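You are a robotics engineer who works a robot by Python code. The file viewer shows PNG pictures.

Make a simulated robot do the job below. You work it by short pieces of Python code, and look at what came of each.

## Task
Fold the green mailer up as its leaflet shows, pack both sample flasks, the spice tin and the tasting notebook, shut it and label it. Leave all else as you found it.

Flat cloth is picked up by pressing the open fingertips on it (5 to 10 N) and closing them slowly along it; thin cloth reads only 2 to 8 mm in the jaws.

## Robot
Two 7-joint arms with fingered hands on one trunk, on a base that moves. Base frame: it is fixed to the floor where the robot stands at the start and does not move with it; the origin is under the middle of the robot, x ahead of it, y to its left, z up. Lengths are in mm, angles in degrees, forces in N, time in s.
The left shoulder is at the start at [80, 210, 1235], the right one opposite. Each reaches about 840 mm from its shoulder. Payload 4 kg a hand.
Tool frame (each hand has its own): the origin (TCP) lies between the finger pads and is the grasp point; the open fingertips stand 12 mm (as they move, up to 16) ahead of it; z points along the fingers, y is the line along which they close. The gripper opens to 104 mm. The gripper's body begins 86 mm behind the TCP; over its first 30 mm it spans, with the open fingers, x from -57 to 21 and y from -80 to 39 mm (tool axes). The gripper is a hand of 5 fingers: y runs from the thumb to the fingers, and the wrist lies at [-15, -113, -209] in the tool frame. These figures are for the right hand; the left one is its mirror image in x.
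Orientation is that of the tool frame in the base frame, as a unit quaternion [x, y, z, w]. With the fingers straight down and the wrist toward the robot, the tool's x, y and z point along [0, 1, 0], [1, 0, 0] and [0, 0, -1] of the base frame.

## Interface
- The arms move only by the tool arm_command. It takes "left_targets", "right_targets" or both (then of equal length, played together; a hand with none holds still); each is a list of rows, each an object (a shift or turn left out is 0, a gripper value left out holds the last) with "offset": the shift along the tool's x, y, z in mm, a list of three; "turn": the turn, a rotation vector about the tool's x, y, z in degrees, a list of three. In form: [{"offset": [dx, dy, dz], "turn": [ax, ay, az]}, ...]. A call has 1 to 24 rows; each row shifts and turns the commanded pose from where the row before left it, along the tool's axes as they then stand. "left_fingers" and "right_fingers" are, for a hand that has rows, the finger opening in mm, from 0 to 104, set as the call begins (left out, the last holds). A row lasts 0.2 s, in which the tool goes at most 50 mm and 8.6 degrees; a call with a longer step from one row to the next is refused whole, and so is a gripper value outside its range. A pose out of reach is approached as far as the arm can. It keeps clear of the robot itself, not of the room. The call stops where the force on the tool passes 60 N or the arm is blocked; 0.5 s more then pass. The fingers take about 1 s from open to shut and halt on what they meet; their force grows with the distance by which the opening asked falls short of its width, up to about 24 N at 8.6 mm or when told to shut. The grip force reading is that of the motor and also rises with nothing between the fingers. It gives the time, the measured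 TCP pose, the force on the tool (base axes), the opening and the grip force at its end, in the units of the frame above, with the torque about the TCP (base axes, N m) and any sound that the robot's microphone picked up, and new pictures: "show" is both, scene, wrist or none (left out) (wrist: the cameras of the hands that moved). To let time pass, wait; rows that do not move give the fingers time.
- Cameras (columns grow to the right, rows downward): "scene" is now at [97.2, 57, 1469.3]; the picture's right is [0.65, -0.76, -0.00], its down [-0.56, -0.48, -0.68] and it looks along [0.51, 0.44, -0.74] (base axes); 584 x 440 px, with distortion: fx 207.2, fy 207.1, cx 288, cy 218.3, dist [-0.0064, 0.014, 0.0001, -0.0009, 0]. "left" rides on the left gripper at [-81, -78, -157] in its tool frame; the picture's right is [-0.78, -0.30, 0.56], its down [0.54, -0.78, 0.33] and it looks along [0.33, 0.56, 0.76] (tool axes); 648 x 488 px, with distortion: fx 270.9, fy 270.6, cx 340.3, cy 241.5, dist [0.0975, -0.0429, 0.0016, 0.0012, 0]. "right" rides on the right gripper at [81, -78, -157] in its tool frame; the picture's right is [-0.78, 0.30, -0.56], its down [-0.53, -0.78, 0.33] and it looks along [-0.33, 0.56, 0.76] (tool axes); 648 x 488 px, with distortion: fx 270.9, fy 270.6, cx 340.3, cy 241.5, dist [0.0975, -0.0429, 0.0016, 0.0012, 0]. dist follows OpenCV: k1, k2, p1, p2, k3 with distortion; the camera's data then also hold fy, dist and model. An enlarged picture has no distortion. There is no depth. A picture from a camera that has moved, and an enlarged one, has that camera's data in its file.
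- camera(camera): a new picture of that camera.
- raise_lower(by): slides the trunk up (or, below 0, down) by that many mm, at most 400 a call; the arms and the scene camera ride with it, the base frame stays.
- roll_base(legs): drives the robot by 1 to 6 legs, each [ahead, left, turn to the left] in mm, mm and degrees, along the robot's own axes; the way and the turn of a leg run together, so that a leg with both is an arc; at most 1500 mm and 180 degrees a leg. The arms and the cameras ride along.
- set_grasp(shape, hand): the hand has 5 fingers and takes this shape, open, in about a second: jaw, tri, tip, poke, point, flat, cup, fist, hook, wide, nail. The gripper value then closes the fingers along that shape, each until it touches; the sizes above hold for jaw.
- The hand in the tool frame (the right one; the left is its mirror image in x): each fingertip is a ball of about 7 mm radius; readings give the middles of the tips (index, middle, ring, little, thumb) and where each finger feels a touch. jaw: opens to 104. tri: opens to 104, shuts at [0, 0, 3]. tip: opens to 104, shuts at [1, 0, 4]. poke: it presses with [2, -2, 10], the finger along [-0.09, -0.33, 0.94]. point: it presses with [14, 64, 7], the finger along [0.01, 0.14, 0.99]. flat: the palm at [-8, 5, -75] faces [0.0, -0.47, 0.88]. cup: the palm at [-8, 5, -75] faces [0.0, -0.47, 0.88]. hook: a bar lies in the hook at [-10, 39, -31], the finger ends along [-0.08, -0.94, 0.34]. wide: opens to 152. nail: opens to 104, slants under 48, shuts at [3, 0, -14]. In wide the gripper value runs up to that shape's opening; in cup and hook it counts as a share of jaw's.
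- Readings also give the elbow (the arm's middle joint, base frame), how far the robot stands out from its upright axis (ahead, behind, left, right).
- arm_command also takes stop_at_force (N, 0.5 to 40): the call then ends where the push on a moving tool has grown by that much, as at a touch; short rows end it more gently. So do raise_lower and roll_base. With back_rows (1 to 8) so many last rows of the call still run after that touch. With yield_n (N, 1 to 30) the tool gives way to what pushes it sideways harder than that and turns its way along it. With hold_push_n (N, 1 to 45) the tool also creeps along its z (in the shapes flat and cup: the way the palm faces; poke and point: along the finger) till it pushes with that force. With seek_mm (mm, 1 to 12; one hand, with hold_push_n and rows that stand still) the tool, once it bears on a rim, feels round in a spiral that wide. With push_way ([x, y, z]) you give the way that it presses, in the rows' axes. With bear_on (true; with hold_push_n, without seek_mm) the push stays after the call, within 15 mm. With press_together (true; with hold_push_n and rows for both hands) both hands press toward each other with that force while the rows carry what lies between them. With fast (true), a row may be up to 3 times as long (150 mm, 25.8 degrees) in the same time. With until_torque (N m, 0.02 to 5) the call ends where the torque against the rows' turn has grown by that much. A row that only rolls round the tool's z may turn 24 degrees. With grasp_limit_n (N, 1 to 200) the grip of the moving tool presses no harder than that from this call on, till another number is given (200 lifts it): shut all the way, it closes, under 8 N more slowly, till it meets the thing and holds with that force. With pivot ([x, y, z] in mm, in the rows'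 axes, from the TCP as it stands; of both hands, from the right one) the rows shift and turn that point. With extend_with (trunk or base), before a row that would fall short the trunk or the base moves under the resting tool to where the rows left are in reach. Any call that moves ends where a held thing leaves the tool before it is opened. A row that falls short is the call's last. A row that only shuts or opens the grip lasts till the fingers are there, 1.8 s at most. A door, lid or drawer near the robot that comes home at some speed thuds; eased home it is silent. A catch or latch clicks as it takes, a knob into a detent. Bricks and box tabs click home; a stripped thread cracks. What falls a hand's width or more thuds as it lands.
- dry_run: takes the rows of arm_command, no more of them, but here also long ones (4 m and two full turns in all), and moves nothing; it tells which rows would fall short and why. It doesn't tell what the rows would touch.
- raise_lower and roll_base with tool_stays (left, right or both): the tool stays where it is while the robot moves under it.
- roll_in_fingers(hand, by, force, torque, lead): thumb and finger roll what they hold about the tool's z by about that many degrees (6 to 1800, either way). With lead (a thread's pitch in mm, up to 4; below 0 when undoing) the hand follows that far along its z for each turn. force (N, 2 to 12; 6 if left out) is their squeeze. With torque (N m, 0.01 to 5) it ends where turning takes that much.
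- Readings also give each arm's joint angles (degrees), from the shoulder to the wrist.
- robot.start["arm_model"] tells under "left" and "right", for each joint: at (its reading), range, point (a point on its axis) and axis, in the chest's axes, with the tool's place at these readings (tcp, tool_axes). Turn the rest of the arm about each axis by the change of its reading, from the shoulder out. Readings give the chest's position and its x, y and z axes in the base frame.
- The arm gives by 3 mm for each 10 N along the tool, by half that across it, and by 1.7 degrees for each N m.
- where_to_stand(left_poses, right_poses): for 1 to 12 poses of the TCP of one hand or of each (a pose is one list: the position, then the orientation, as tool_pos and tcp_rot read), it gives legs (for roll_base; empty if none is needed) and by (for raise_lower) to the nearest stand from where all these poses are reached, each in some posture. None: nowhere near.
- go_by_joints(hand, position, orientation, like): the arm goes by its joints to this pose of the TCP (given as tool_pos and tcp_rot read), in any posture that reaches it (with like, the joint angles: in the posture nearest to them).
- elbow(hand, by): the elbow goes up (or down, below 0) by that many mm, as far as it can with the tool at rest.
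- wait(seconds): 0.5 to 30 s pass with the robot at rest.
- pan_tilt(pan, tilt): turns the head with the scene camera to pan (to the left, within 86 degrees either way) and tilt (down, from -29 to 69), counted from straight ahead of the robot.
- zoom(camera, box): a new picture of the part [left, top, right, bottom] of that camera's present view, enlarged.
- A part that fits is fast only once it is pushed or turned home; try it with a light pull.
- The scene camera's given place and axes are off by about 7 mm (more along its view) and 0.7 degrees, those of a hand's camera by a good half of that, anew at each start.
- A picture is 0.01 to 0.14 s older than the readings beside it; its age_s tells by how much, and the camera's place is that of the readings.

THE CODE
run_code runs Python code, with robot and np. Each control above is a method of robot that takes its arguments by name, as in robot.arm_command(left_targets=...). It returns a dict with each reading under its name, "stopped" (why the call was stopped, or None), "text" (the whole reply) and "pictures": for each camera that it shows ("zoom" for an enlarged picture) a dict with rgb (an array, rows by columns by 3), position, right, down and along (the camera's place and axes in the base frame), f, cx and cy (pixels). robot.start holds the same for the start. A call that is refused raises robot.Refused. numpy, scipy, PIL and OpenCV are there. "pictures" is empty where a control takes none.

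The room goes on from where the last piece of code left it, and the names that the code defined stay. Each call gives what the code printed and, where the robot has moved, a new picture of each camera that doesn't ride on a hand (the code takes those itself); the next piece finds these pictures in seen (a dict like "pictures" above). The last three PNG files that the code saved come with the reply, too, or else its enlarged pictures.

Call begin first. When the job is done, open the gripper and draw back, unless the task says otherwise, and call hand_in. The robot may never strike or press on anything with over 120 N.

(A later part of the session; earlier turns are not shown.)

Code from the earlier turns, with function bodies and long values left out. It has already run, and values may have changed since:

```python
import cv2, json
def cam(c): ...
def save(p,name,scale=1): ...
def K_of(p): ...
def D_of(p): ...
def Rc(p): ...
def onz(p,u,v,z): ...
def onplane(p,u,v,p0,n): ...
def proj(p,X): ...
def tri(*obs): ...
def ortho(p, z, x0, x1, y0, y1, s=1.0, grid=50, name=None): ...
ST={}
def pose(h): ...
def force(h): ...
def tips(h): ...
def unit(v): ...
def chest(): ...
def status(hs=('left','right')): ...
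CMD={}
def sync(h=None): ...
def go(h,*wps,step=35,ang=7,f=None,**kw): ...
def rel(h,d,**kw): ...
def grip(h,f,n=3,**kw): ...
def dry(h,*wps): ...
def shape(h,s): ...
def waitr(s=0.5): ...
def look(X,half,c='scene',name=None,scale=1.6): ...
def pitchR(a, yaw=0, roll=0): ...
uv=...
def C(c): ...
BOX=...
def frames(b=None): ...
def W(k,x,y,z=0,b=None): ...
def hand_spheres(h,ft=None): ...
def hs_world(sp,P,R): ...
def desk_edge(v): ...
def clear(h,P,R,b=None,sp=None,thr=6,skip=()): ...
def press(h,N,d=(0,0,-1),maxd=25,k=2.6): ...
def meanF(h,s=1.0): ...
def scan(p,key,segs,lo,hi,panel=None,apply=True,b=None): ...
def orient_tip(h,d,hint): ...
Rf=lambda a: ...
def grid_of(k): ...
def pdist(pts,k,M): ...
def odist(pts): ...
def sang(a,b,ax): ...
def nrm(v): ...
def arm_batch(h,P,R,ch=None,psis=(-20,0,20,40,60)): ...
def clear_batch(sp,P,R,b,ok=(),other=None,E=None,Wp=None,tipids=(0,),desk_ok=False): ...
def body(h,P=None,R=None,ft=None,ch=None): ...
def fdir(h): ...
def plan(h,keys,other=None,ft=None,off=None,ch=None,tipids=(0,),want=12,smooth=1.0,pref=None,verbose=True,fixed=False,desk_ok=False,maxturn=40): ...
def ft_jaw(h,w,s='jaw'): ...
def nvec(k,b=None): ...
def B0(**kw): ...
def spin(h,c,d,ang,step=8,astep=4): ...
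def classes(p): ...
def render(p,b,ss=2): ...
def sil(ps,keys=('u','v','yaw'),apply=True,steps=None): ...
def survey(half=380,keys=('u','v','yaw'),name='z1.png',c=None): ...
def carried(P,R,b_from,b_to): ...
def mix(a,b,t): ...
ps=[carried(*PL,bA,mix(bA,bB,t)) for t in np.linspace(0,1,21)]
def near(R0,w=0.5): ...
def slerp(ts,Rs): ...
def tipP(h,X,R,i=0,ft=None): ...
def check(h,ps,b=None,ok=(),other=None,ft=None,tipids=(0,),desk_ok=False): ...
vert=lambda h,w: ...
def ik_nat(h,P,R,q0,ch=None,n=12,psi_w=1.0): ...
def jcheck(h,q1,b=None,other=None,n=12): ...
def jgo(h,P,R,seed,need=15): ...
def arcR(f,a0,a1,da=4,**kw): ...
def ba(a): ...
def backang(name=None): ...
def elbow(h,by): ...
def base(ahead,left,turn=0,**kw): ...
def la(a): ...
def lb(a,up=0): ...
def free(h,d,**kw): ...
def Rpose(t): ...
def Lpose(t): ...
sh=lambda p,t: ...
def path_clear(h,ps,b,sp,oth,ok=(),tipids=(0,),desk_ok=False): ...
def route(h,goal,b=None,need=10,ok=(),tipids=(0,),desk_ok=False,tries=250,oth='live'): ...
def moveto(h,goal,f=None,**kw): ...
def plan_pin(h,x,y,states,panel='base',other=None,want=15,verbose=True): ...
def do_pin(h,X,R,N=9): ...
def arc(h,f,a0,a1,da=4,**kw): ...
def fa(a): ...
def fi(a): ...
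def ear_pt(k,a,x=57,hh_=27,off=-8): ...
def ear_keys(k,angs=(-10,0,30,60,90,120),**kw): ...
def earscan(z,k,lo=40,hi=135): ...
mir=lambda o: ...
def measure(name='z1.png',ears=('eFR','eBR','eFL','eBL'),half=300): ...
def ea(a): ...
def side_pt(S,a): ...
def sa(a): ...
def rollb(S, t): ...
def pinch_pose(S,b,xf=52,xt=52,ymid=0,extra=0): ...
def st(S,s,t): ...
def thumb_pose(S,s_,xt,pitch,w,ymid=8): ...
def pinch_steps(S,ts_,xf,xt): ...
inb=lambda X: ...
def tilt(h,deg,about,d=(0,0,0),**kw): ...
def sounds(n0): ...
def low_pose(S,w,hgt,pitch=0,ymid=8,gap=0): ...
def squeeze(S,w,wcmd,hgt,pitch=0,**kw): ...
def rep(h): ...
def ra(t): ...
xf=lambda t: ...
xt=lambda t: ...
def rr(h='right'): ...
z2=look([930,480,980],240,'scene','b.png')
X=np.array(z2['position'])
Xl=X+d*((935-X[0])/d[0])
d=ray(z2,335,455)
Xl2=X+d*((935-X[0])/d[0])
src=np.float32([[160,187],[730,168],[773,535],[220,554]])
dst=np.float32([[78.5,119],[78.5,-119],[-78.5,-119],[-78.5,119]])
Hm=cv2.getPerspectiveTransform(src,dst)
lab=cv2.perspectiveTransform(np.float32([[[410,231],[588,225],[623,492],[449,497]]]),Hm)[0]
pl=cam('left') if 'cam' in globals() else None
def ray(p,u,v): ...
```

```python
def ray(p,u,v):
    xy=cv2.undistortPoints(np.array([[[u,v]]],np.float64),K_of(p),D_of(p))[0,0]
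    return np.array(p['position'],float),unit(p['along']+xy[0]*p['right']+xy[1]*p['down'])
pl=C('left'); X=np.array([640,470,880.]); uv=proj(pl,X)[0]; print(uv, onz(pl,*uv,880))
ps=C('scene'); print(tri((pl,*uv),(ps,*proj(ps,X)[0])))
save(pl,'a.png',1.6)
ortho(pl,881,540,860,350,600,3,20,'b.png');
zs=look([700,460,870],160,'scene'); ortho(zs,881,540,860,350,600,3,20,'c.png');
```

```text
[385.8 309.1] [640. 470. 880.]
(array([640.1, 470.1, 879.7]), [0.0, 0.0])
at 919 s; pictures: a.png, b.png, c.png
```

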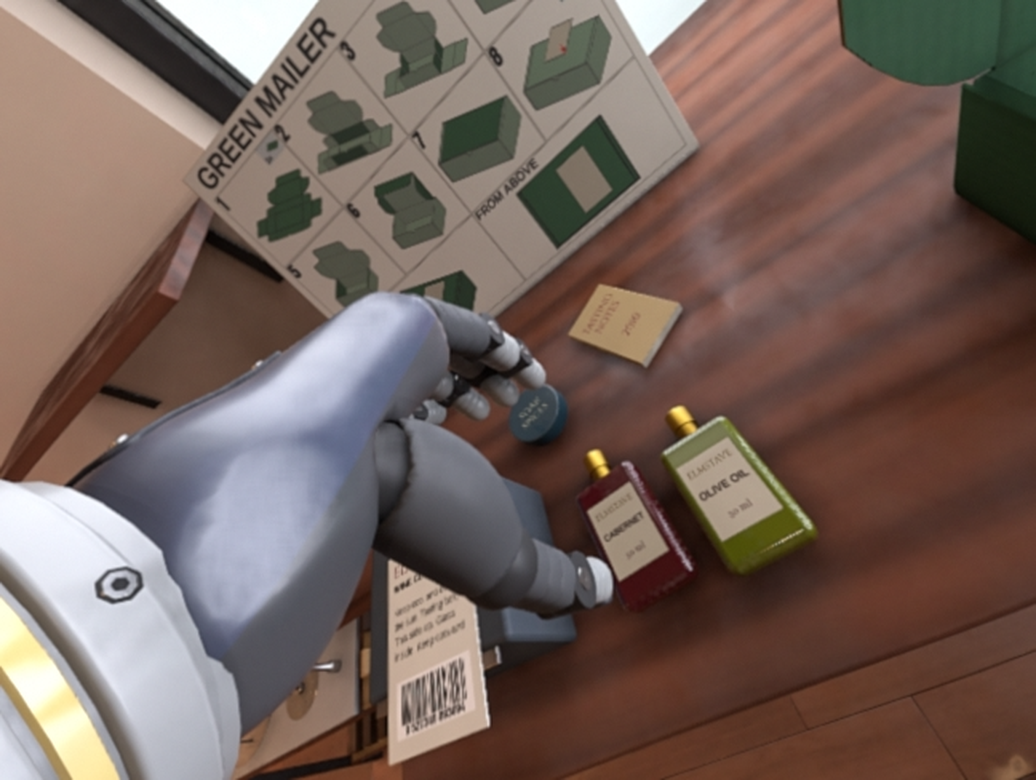

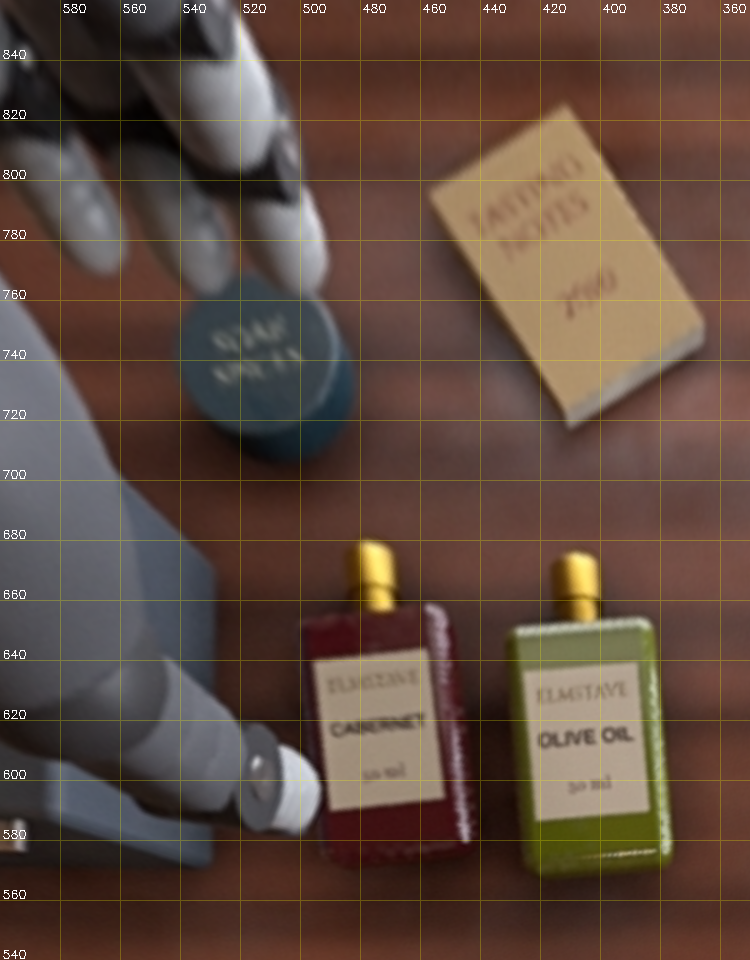

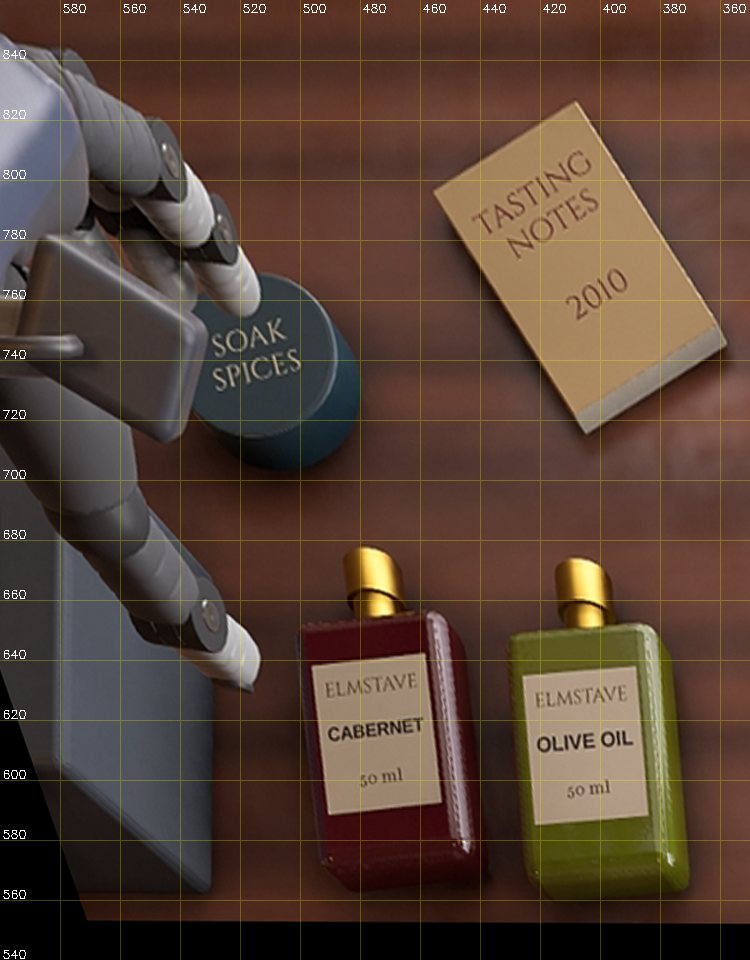

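```python
z=survey(240,keys=('u','v','yaw','back'),c=[640,85,940],name='a.png')
for w in (50,56,62,66):
    ft=ft_jaw('left',w); sp=hand_spheres('left',ft); m=sp[:,2]>-66-sp[:,3]*0.5
    print(w,np.round(ft,1).tolist(),'y ext',(sp[m,1]+sp[m,3]).max().round(1),(sp[m,1]-sp[m,3]).min().round(1),'x ext',(sp[sp[:,4]<21,0]+sp[sp[:,4]<21,3]).max().round(1))
sp=hand_spheres('left',ft_jaw('left',56)); print(sp[(sp[:,4]==14)|(sp[:,4]==4)].round(1)); print(sp[(sp[:,4]==11)|(sp[:,4]==1)].round(1))
print(ST['left_fingertips'])
```

```text
sil {'u': 639.3, 'v': 85.2, 'yaw': -1.9, 'back': 90.4} 2200
50 [[-6.0, 32.0, 3.0], [11.0, 32.0, 4.0], [27.5, 32.0, 0.0], [43.0, 33.0, -15.0], [-0.0, -32.0, 2.5]] y ext 61.8 -52.7 x ext 61.0
56 [[-6.0, 35.0, 3.0], [11.0, 35.0, 4.0], [27.5, 35.0, 0.0], [43.0, 36.0, -15.0], [-0.0, -35.0, 2.5]] y ext 63.3 -54.9 x ext 61.0
62 [[-6.0, 38.0, 3.0], [11.0, 38.0, 4.0], [27.5, 38.0, 0.0], [43.0, 39.0, -15.0], [-0.0, -38.0, 2.5]] y ext 64.7 -57.3 x ext 61.0
66 [[-6.0, 40.0, 3.0], [11.0, 40.0, 4.0], [27.5, 40.0, 0.0], [43.0, 41.0, -15.0], [-0.0, -40.0, 2.5]] y ext 65.7 -57.4 x ext 61.0
[[ -5.3 -23.8 -82.1  16.   14. ]
 [ -4.7 -29.5 -72.2  15.   14. ]
 [ -4.  -35.3 -62.3  14.   14. ]
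 [ -3.3 -41.1 -52.4  13.   14. ]
 [ -2.8 -42.3 -44.   10.5  14. ]
 [ -2.2 -43.5 -35.6  10.   14. ]
 [ -1.7 -44.7 -27.2   9.5  14. ]
 [ -1.2 -45.9 -18.8   9.   14. ]
 [ -0.9 -43.2 -13.5   8.1  14. ]
 [ -0.6 -40.4  -8.2   7.8  14. ]
 [ -0.3 -37.7  -2.8   7.4  14. ]
 [  0.  -35.    2.5   7.    4. ]]
[[  9.2  37.7 -64.6   9.2  11. ]
 [  9.5  43.4 -55.2   9.   11. ]
 [  9.7  49.1 -45.8   8.8  11. ]
 [ 10.   54.8 -36.5   8.5  11. ]
 [ 10.2  52.7 -27.4   8.2  11. ]
 [ 10.4  50.6 -18.3   7.8  11. ]
 [ 10.7  48.6  -9.2   7.5  11. ]
 [ 10.8  44.1  -4.8   7.3  11. ]
 [ 10.9  39.5  -0.4   7.2  11. ]
 [ 11.   35.    4.    7.    1. ]]
[[-5.8, 47.6, 4.0], [11.3, 47.2, 3.9], [27.0, 48.0, 0.0], [42.5, 48.5, -15.6], [0.4, -47.5, 3.5]]
at 919 s; pictures: a.png
```

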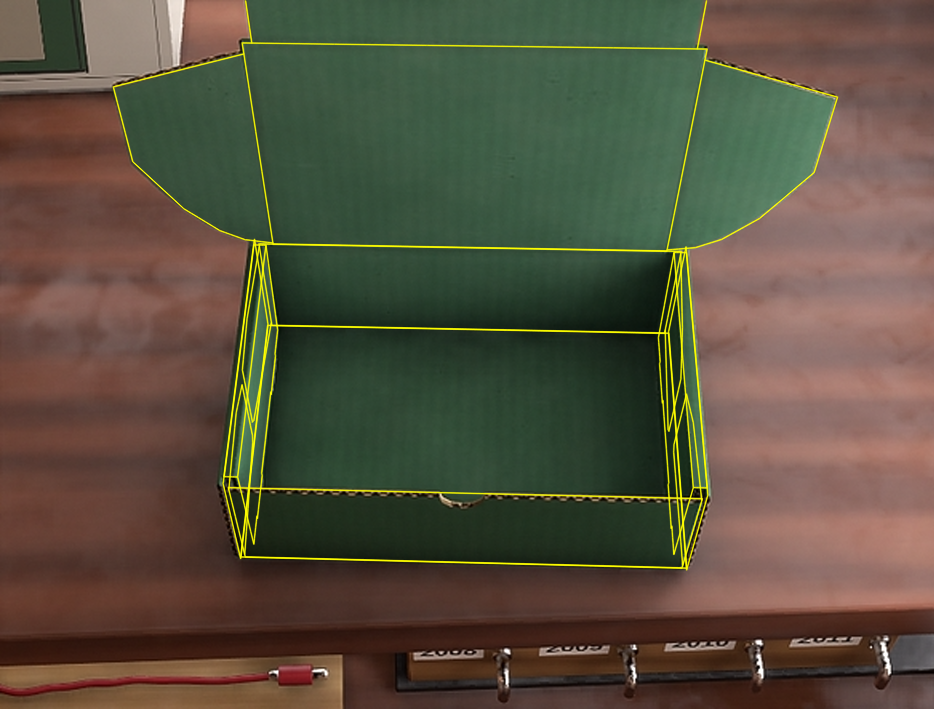

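```python
ps=C('scene')
for zz in (150,300,450): print(zz, onz(ps,290,333,zz))
print(ST['stands out'], chest()[0])
r=base(40,150,0,tool_stays='both'); status(); print(ST['stands out'], chest()[0], chest()[1][:,0], r['stopped'] if isinstance(r,dict) else r)
```

```text
150 [341.4 112.1 150. ]
300 [325.1 110.8 300. ]
450 [308.9 109.6 450. ]
[593.0, 270.0, 408.0, 422.0] [  88.   104.8 1328.5]
base None [ 128.9  255.1 1328.1] [30.1, 283.9, 20.3]
L p [ 609.5  449.7 1010.2] z [0.09, 0.0, -1.0] y [1.0, -0.0, 0.09] F [ 0.1 -0.4 -0.9] w 80.7 g 0.1 jaw q [4, 9, -5, 114, 0, -81, 1] elb [ 233.  469. 1032.]
R p [ 557.6 -150.2 1011.4] z [0.21, 0.15, -0.97] y [0.79, 0.56, 0.26] F [0.7 0.2 0.4] w 27.9 g 0.2 jaw q [38, 26, 21, 88, 46, -108, -75] elb [ 301.  -20. 1052.]
[554.0, 270.0, 279.0, 572.0] [ 128.9  255.1 1328.1] [ 1. -0. -0.] None
at 922 s; pictures: scene
```

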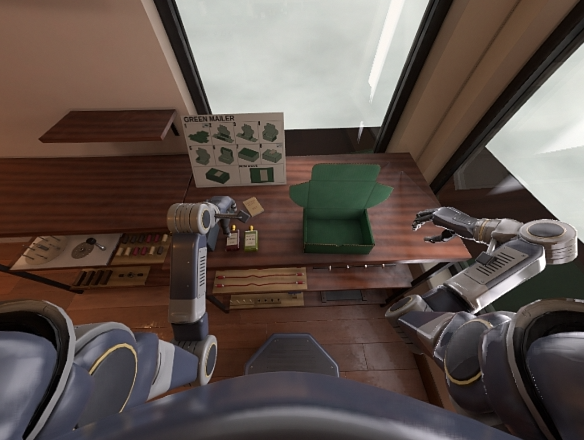

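```python
go('right',(np.array([580,-170,1030.]),pitchR(35,0,0)),quiet=True)
base(50,0,0,tool_stays='both')
FA=np.array([613,404.7]); yA=4.4
def gp(c,yaw,z,dx=2,pitch=0):
    R=pitchR(pitch,yaw-90,0); return (np.array([c[0],c[1],z])-R[:,0]*dx,R)
print(dry('left',gp(FA,yA,990),gp(FA,yA,875)))
go('left',(np.array([610,430,1000.]),pitchR(0,-45,0)),gp(FA,yA,985),gp(FA,yA,915),f=56,quiet=True); status()
pl=look([613,405,885],90,'left','a.png'); ortho(pl,881,540,720,350,520,4,10,'b.png');
```

```text
base None [ 175.9  255.6 1328.7] [74.6, 304.9, 20.2]
every row is in reach
left fingertips at the last pose, as now bent (base frame): [[445.0, 548.0, 872.0], [460.0, 555.0, 872.0], [475.0, 561.0, 876.0], [490.0, 567.0, 891.0], [410.0, 637.0, 873.0]]
L p [612.6 408.  917.1] z [-0.0, -0.0, -1.0] y [0.08, -1.0, 0.0] F [-0.4 -0.1  0.1] w 55.6 g 0.2 jaw q [13, 19, -6, 84, 40, -102, -84] elb [ 333.  486. 1038.]
R p [ 578.8 -169.2 1031. ] z [0.58, -0.0, -0.82] y [0.82, -0.0, 0.58] F [ 0.3 -0.4 -0.5] w 27.9 g 0.1 jaw q [32, -1, 32, 108, 65, -72, -64] elb [ 238.   66. 1029.]
at 931 s; pictures: scene, a.png, b.png
```

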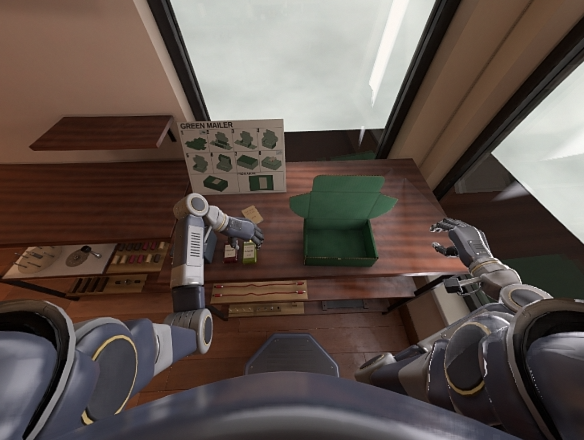

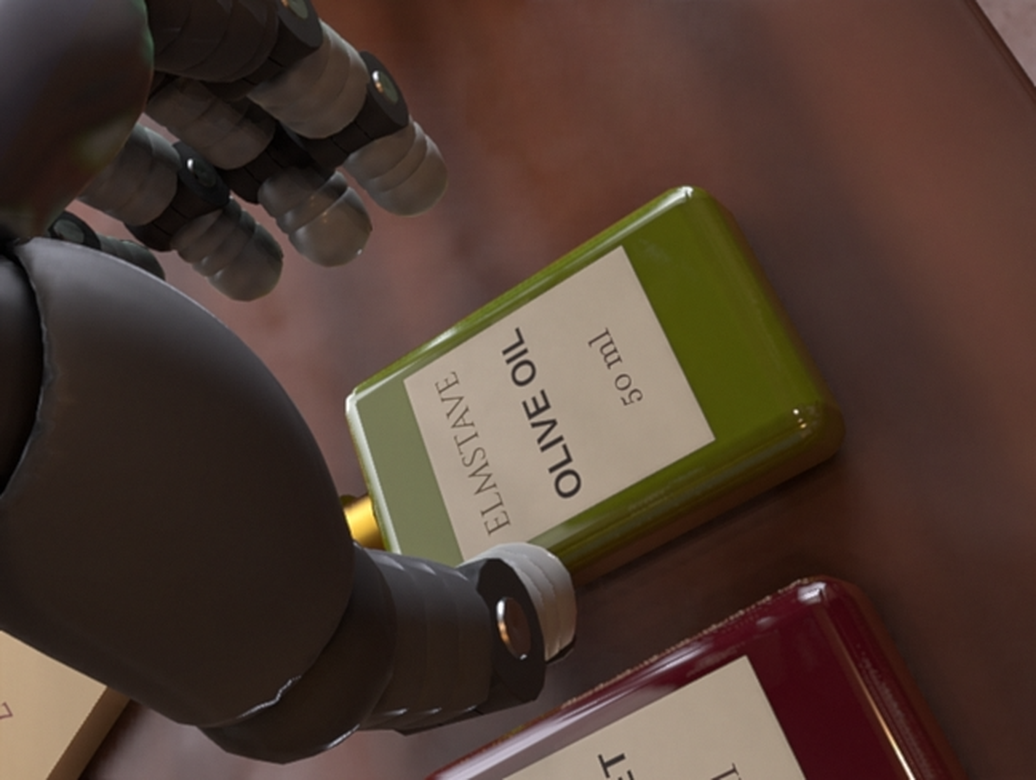

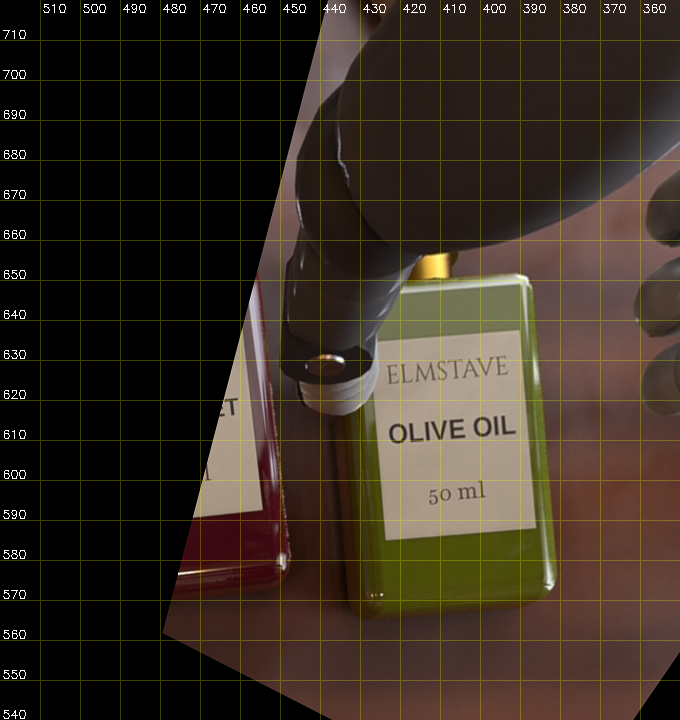

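```python
waitr(0.5); print(pose('left')[0], CMD['left'][0])
def goto_meas(h,P,R,**kw):
    """go so that the measured pose ends at P"""
    go(h,(P+(CMD[h][0]-pose(h)[0]),R),quiet=True,**kw)
P,R=gp([612,405],yA,890)
goto_meas('left',P,R,step=8); waitr(0.5); print(pose('left')[0],CMD['left'][0])
P,R=gp([612,405],yA,874.5)
goto_meas('left',P,R,step=3,stop_at_force=3); print(meanF('left',0.5),pose('left')[0],ST.get('left_touch'))
pl=look([613,415,875],80,'left','a.png')
```

```text
[612.6 408.1 917.2] [611.  404.5 915. ]
[609.4 402.  889.1] [608.4 401.3 887.8]
[-0.9  0.1  0.5] [609.7 404.8 875. ] [None, None, None, None, [0.3, -46.4, -5.1]]
at 935 s; pictures: scene, a.png
```

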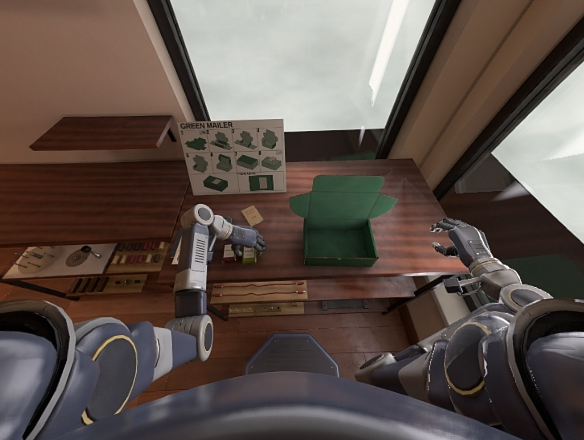

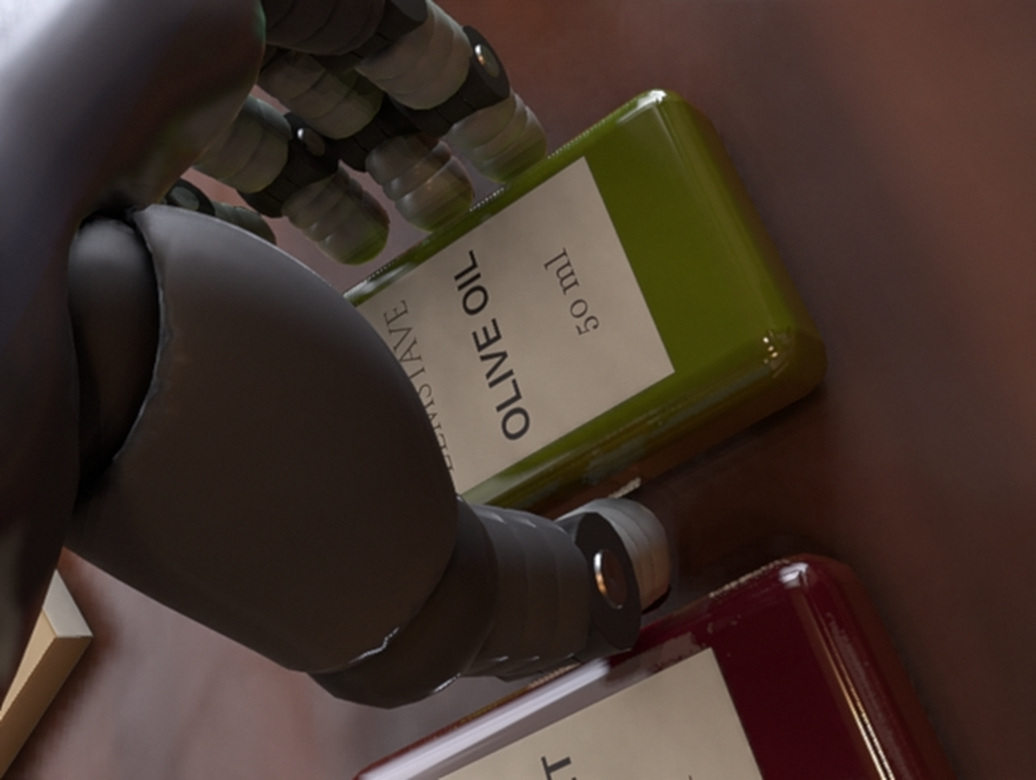

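```python
F0=meanF('left',0.5)
grip('left',30,6,grasp_limit_n=14); print(ST['left_width'],ST['left_grasp_force'],force('left'))
rel('left',(0,0,20),step=4,quiet=True); print(meanF('left',1.0)-F0,ST['left_width'],ST.get('left_touch'))
rel('left',(0,0,80),step=15,quiet=True); status(['left'])
pl=look(pose('left')[0],90,'left','a.png')
```

```text
{'left_mean force': [-0.09, -0.1, 0.05], 'left_touch': [[-5.7, 26.1, 4.4], [10.5, 24.5, 3.4], [28.3, 25.1, 0.0], None, [0.5, -25.6, 3.2]], 'right_mean force': [-0.17, 0.17, 0.0], "left joints allow a turn about the tool's z of": [130.0, -180.0]}
45.4 14.2 [-0.4 -0.2  0.2]
[ 0.   0.3 -0.9] 44.7 [[-6.7, 25.9, 4.1], [11.1, 26.4, 3.6], [28.0, 25.2, 0.0], None, [0.8, -25.5, 2.8]]
L p [609.7 404.3 974.6] z [-0.0, -0.0, -1.0] y [0.08, -1.0, 0.0] F [ 0.5  0.1 -0.6] w 45.0 g 14.3 jaw q [12, 23, -5, 91, 42, -110, -77] elb [ 348.  489. 1044.]
at 941 s; pictures: scene, a.png
```

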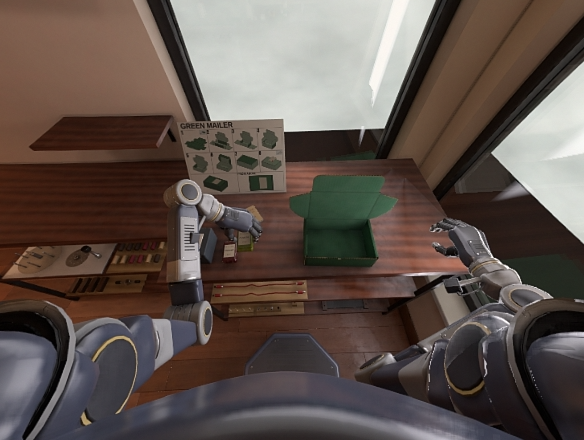

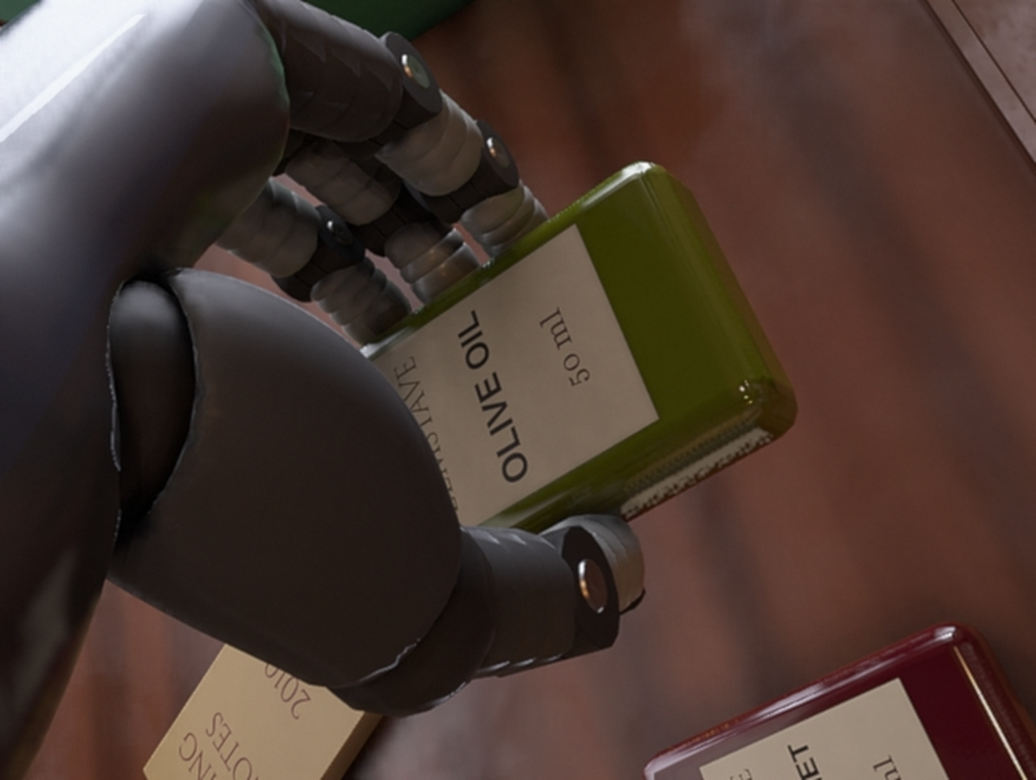

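```python
def inbox(x,y,z,yaw=0,pitch=0):
    P=W('base',x,y,0); P[2]=z; return (P,pitchR(pitch,BOX['yaw']-90+yaw,0))
print(clear('left',*inbox(0,-42,878),sp=hand_spheres('left',ft_jaw('left',58)),thr=14))
go('left',inbox(-20,200,975),inbox(-15,-40,975),inbox(-1,-42,965),step=30,quiet=True); status(['left'])
go('left',inbox(-1,-42,888),step=12,quiet=True); F0=meanF('left',0.6); print(pose('left')[0],CMD['left'][0],F0)
go('left',inbox(-1,-42,873),step=1.5,stop_at_force=1.5,quiet=True); print(meanF('left',0.6)-F0,pose('left')[0])
z=look(W('base',0,0,20),150,'scene','a.png')
```

```text
{('base', 10): 11.9, ('base', 0): 7.0, ('base', 11): 10.3, ('base', 1): 6.0, ('base', 2): 10.0, ('base', 14): 12.5, ('base', 4): 7.5, ('lid', 20): 13.2, ('lid', 22): 1.1, ('tuck', 22): 0.9, ('wingL', 22): 12.5, ('eFR', 10): 11.6, ('eBR', 10): 13.5, ('eBR', 11): 6.2, ('eBR', 12): 12.7, ('sR', 11): 10.9, ('b1R', 11): 13.7, ('b2R', 10): 7.9, ('b2R', 11): 4.2, ('b2R', 12): 10.2, ('desk', 10): 13.9, ('desk', 0): 9.0, ('desk', 11): 12.3, ('desk', 1): 8.0, ('desk', 2): 12.0, ('desk', 4): 9.5}
L p [636.9  43.  967.4] z [-0.01, -0.0, -1.0] y [-0.03, -1.0, 0.0] F [-0.3  0.  -1.2] w 45.0 g 14.4 jaw q [-30, 49, -17, 50, 41, -73, -51] elb [ 444.  363. 1117.]
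[637.   42.7 891. ] [636.9  43.3 888. ] [ 0.7  0.3 -1.1]
  STOPPED: stopped in row 10 (left hand): the force on the tool changed by as much as was asked; the commanded pose now lies on the row's line, as far along as the tool got
[-1.1  0.1  1.3] [637.   43.4 878.8]
at 950 s; pictures: scene, a.png
```

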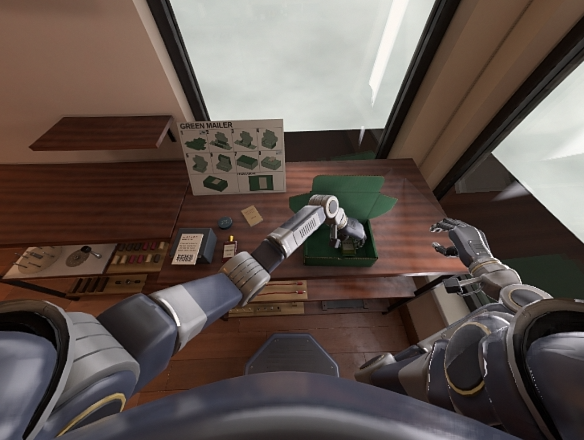

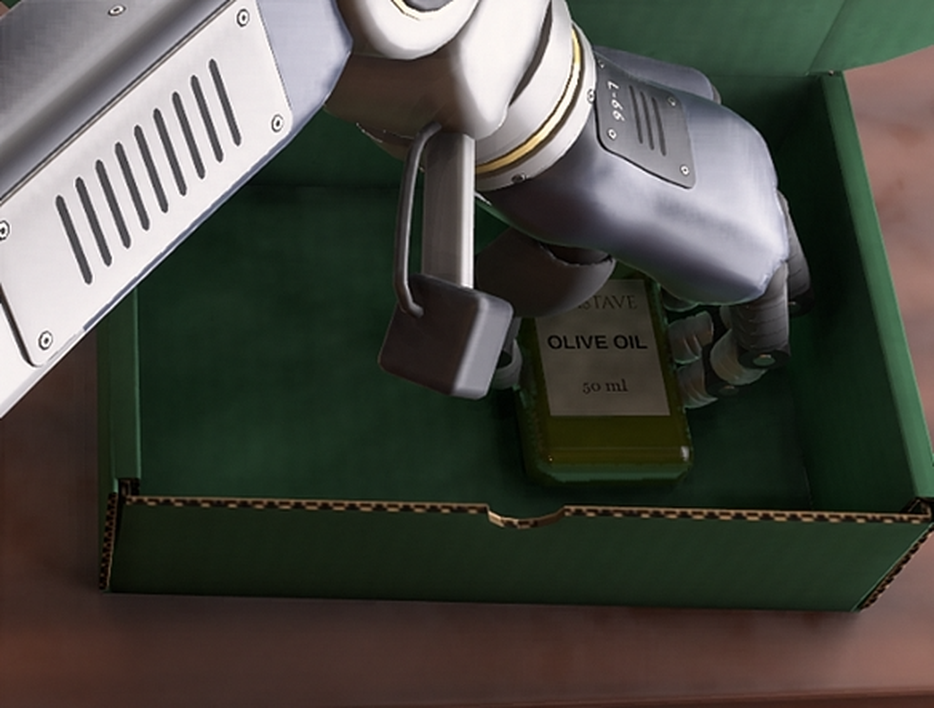

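```python
grip('left',55,4,quiet=True); sync('left'); th=tips('left')[4]; print(th,ST['left_width'])
def thumbP(X,w,pitch,yaw=6): return tipP('left',X,pitchR(pitch,BOX['yaw']-90+yaw,0),4,ft_jaw('left',w))
ev=frames()['base'][:3,1]
th[2]=873
for d,w in ((0,55),(12,35),(26,35)):
    print(d,clear('left',*thumbP(th-ev*d,w,26),sp=hand_spheres('left',ft_jaw('left',w)),thr=8), (hs_world(hand_spheres('left',ft_jaw('left',w)),*thumbP(th-ev*d,w,26))[hand_spheres('left',ft_jaw('left',w))[:,4]<3,2]).round())
go('left',thumbP(th,55,26),step=6,ang=4,quiet=True); print(meanF('left',0.5),ST.get('left_touch'))
go('left',thumbP(th-ev*26,55,26),step=2.5,stop_at_force=3,quiet=True); print(meanF('left',0.5),ST.get('left_touch'),tips('left'))
rel('left',ev*5,step=3,quiet=True); rel('left',(-8,10,105),step=20,quiet=True)
go('left',(np.array([600,260,1000.]),pitchR(10,-70,0)),quiet=True)
z=look(W('base',0,0,20),150,'scene','a.png')
zs=look([640,470,880],90,'scene'); ortho(zs,881,540,720,400,560,4,10,'b.png');
```

```text
[638.2  79.6 876.4] 54.9
0 {('base', 4): 5.0, ('desk', 4): 7.0} [903. 902. 905.]
12 {('base', 14): 7.4, ('base', 4): 5.0, ('desk', 4): 7.0} [894. 893. 897.]
26 {('base', 14): 7.4, ('base', 4): 5.0, ('desk', 4): 7.0} [894. 893. 897.]
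[-0.3  0.9  1.5] [None, None, None, None, [-2.7, -39.6, 11.7]]
  STOPPED: stopped in row 5 (left hand): the force on the tool changed by as much as was asked; the commanded pose now lies on the row's line, as far along as the tool got
[ 1.  -0.7  0.4] [None, None, None, None, [-3.1, -39.1, 11.4]] [[636.3  10.1 901.6]
 [653.8  11.1 902.4]
 [670.2  13.1 905.6]
 [684.7  17.7 917.7]
 [637.3  73.8 872.8]]
at 960 s; pictures: scene, a.png, b.png
```

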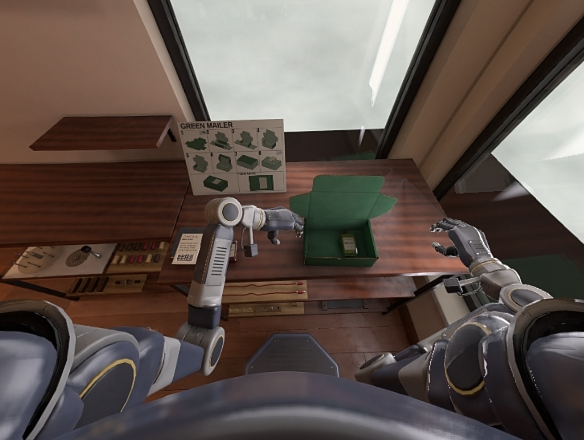

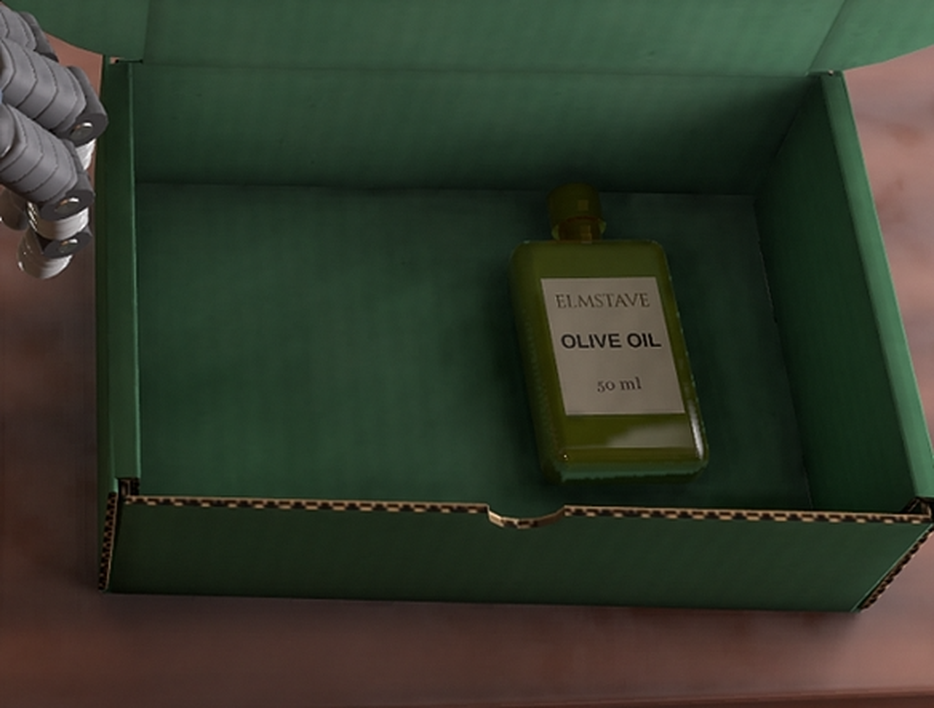

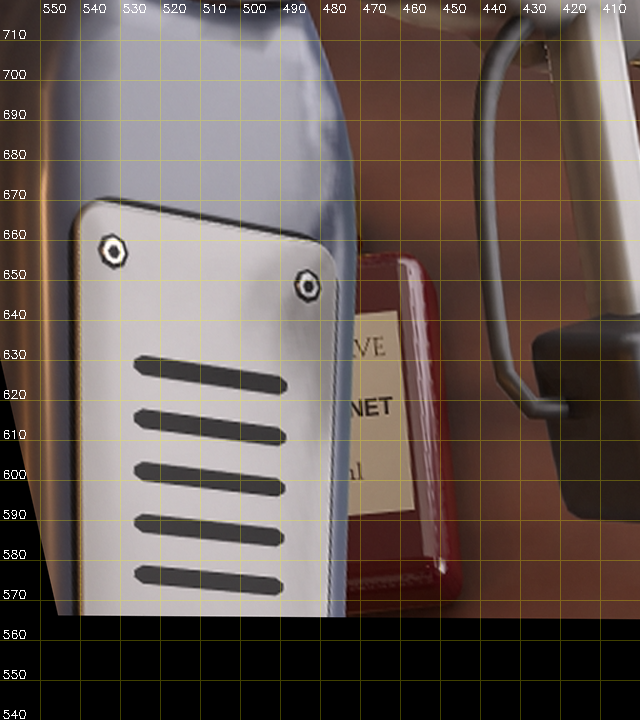

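```python
FB=[615.5,477.8]; yB=5.2
go('left',gp(FB,yB,965),gp(FB,yB,915),f=60,quiet=True); waitr(0.5); status(['left'])
pl=look([615,478,885],90,'left','a.png'); ortho(pl,881,540,720,420,560,4,10,'b.png');
```

```text
L p [613.2 480.1 910.5] z [0.01, -0.0, -1.0] y [0.09, -1.0, 0.0] F [-0.6  0.  -0.3] w 59.2 g 0.2 jaw q [17, 22, 3, 80, 37, -108, -96] elb [ 344.  490. 1042.]
at 963 s; pictures: scene, a.png, b.png
```

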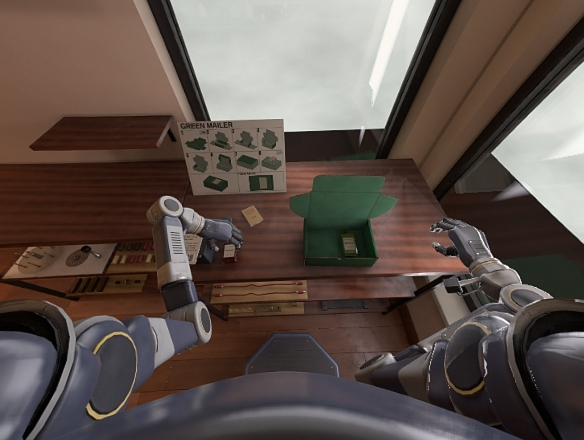

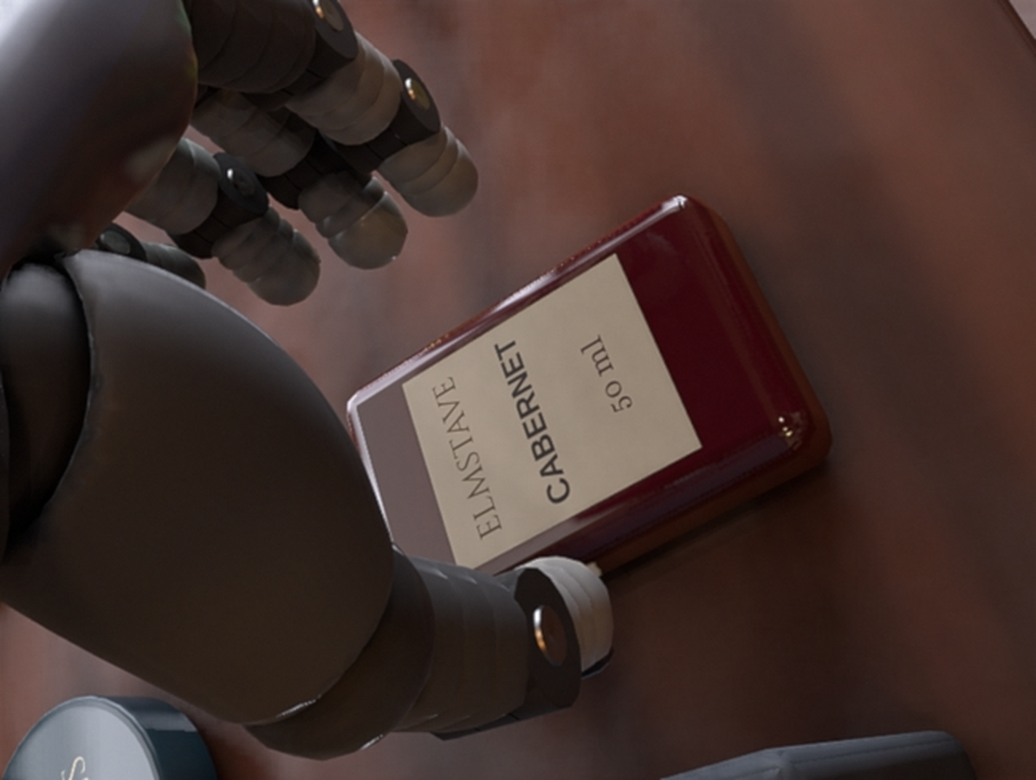

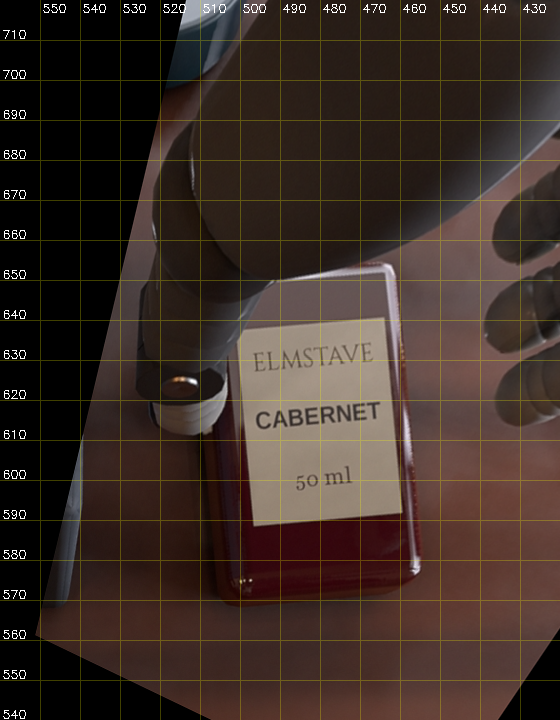

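```python
P,R=gp([615,480],yB,892); goto_meas('left',P,R,step=6); waitr(0.5); print(pose('left')[0])
P,R=gp([615,480],yB,874.8); goto_meas('left',P,R,step=3,stop_at_force=3); F0=meanF('left',0.5); print(F0,pose('left')[0],ST.get('left_touch'))
grip('left',30,6,grasp_limit_n=14,quiet=True); print(ST['left_width'],ST['left_grasp_force'],force('left'))
rel('left',(0,0,20),step=4,quiet=True); print(meanF('left',1.0)-F0,ST['left_width'],ST.get('left_touch'))
rel('left',(0,-60,30),step=15,quiet=True);rel('left',(0,-60,50),step=20,quiet=True); status(['left'])
pl=look(pose('left')[0],90,'left','a.png')
```

```text
[614.5 479.3 893.2]
[-0.1  0.4  0.6] [614.5 479.6 874.8] [None, None, None, None, [-4.0, -38.4, 12.0]]
44.1 14.2 [0.  0.1 0.3]
[ 0.5  0.7 -1.7] 44.1 [[-7.2, 25.6, 3.5], [10.9, 24.7, 4.1], [27.5, 24.9, 0.0], None, [0.3, -27.0, 2.4]]
L p [612.2 356.4 975.6] z [0.0, -0.0, -1.0] y [0.09, -1.0, 0.0] F [ 0.7 -0.3 -2.2] w 44.7 g 13.4 jaw q [3, 22, -2, 93, 40, -106, -71] elb [ 350.  471. 1044.]
at 975 s; pictures: scene, a.png
```

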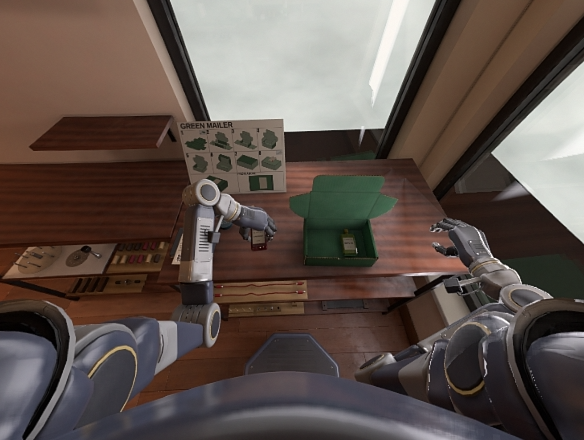

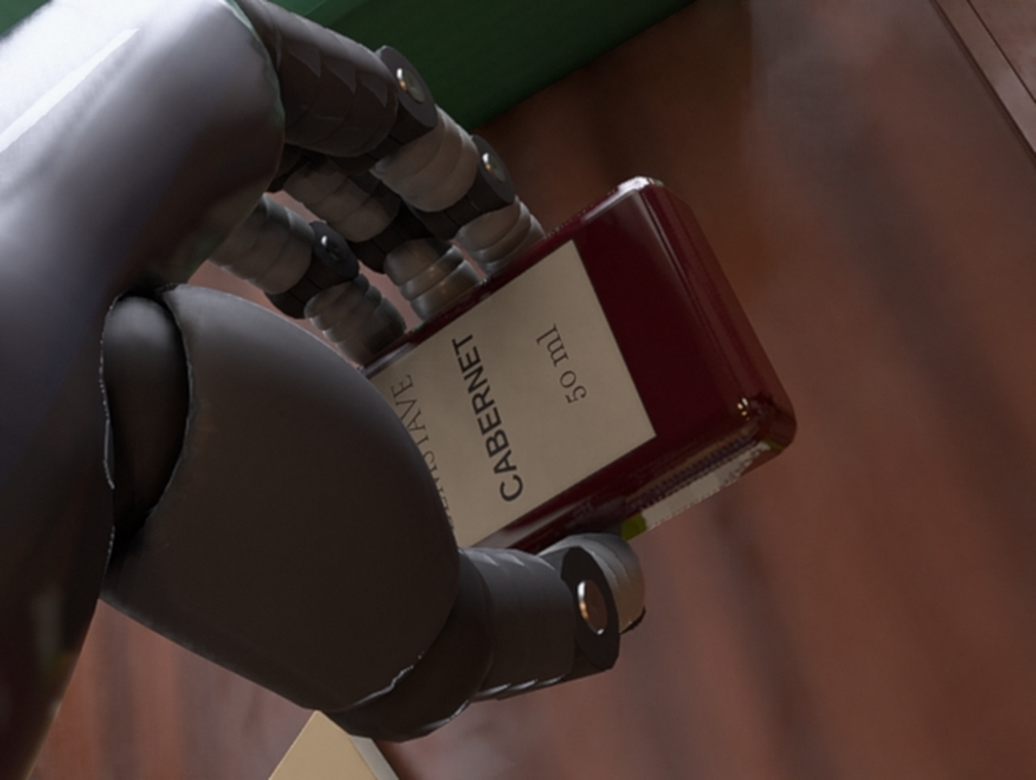

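```python
go('left',inbox(-20,180,975),inbox(-15,36,975),inbox(-2,36,965),step=30,quiet=True)
go('left',inbox(-2,36,888),step=12,quiet=True); F0=meanF('left',0.6); print(pose('left')[0],CMD['left'][0],F0)
go('left',inbox(-2,36,873),step=1.5,stop_at_force=1.5,quiet=True); print(meanF('left',0.6)-F0,pose('left')[0],ST.get('left_touch'))
z=look(W('base',0,0,20),150,'scene','a.png')
th=W('base',-2,36+36,0); th[2]=878
for pt in (0,10,16,20,26):
    print(pt,clear('left',*thumbP(th,55,pt),sp=hand_spheres('left',ft_jaw('left',55)),thr=6))
```

```text
[637.2 120.  885.6] [638.5 121.2 888. ] [-0.4  0.  -1.4]
  STOPPED: stopped in row 8 (left hand): the force on the tool changed by as much as was asked; the commanded pose now lies on the row's line, as far along as the tool got
[-0.1 -0.5  1.7] [637.9 122.8 878. ] [[-5.9, 24.4, 4.0], [11.1, 25.7, 3.4], [28.0, 24.2, -0.1], None, [1.2, -27.5, 3.2]]
0 {}
10 {}
16 {('b1L', 14): 6.0, ('b2L', 14): 4.3}
20 {('b1L', 14): 1.9, ('b2L', 14): 0.8}
26 {('eFL', 14): 3.0, ('sL', 14): 2.3, ('b1L', 14): -4.3, ('b2L', 14): -4.4}
at 983 s; pictures: scene, a.png
```

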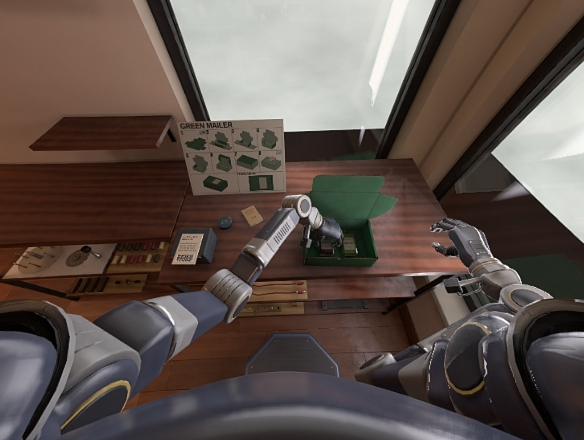

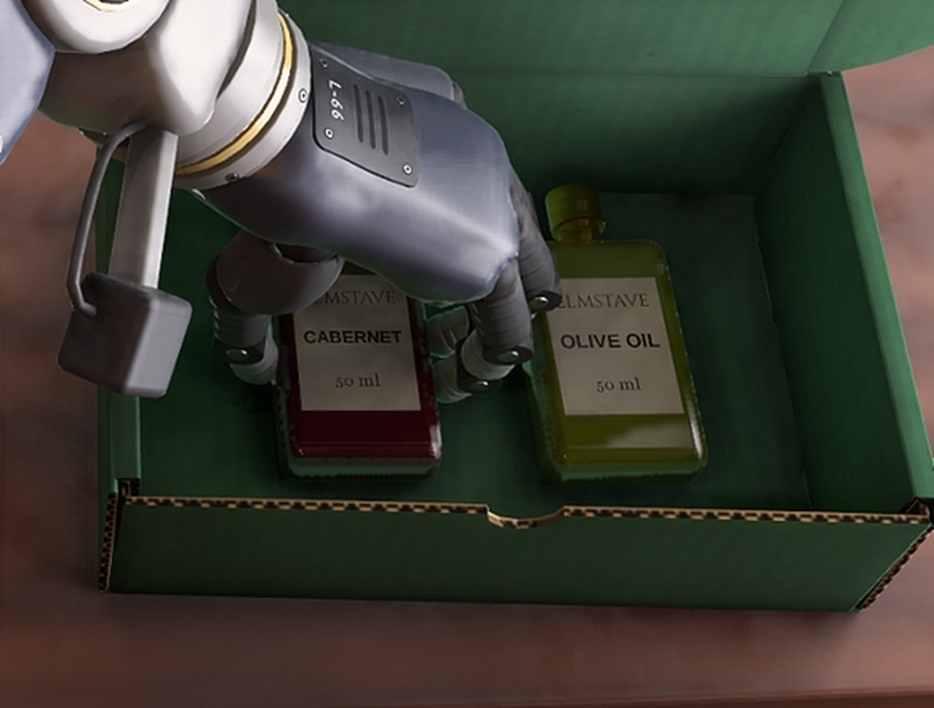

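```python
go('left',inbox(-2,36,880.5),step=2,quiet=True)
go('left',inbox(-2,14,880.5),step=2.5,stop_at_force=4,quiet=True); print(meanF('left',0.6)-F0,pose('left')[0],ST.get('left_touch'))
go('left',inbox(-2,14,875),step=1.2,stop_at_force=1.5,quiet=True); print(meanF('left',0.6)-F0,pose('left')[0])
grip('left',54,4,quiet=True); sync('left'); th=tips('left')[4]; th[2]=877.5
go('left',thumbP(th,54,24,3),step=6,ang=4,quiet=True); print(meanF('left',0.5),ST.get('left_touch'),tips('left')[[1,4]])
z=look(W('base',0,0,20),150,'scene','a.png')
go('left',thumbP(th-ev*26,54,24,3),step=2.5,stop_at_force=4,quiet=True); print(meanF('left',0.5),ST.get('left_touch'),tips('left')[[1,4]])
rel('left',ev*5,step=3,quiet=True); rel('left',(-8,10,105),step=20,quiet=True)
go('left',(np.array([620,300,1020.]),pitchR(10,-60,0)),quiet=True)
z=look(W('base',0,0,20),150,'scene','b.png'); ortho(z,884,540,740,-50,220,3,10,'c.png');
```

```text
[-0.6 -0.2  1.1] [639.   99.5 879.9] [[-6.3, 25.2, 4.7], [11.5, 25.1, 3.6], [27.9, 24.1, 0.3], None, [0.9, -26.9, 2.9]]
  STOPPED: stopped in row 4 (left hand): the force on the tool changed by as much as was asked; the commanded pose now lies on the row's line, as far along as the tool got
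[0.7 0.9 1.1] [638.5  98.  878.8]
[-0.5  0.7  1.5] [[-6.5, 24.6, 2.8], [11.8, 24.8, 3.4], [27.9, 23.7, 0.0], None, [1.6, -26.9, 2.8]] [[653.9  73.1 902.2]
 [641.1 135.7 875.5]]
[-0.2 -0.  -0.8] [None, None, None, None, [0.8, -29.3, 6.2]] [[651.4  45.7 903.6]
 [638.6 108.4 877. ]]
at 1000 s; pictures: scene, a.png, b.png, c.png
```

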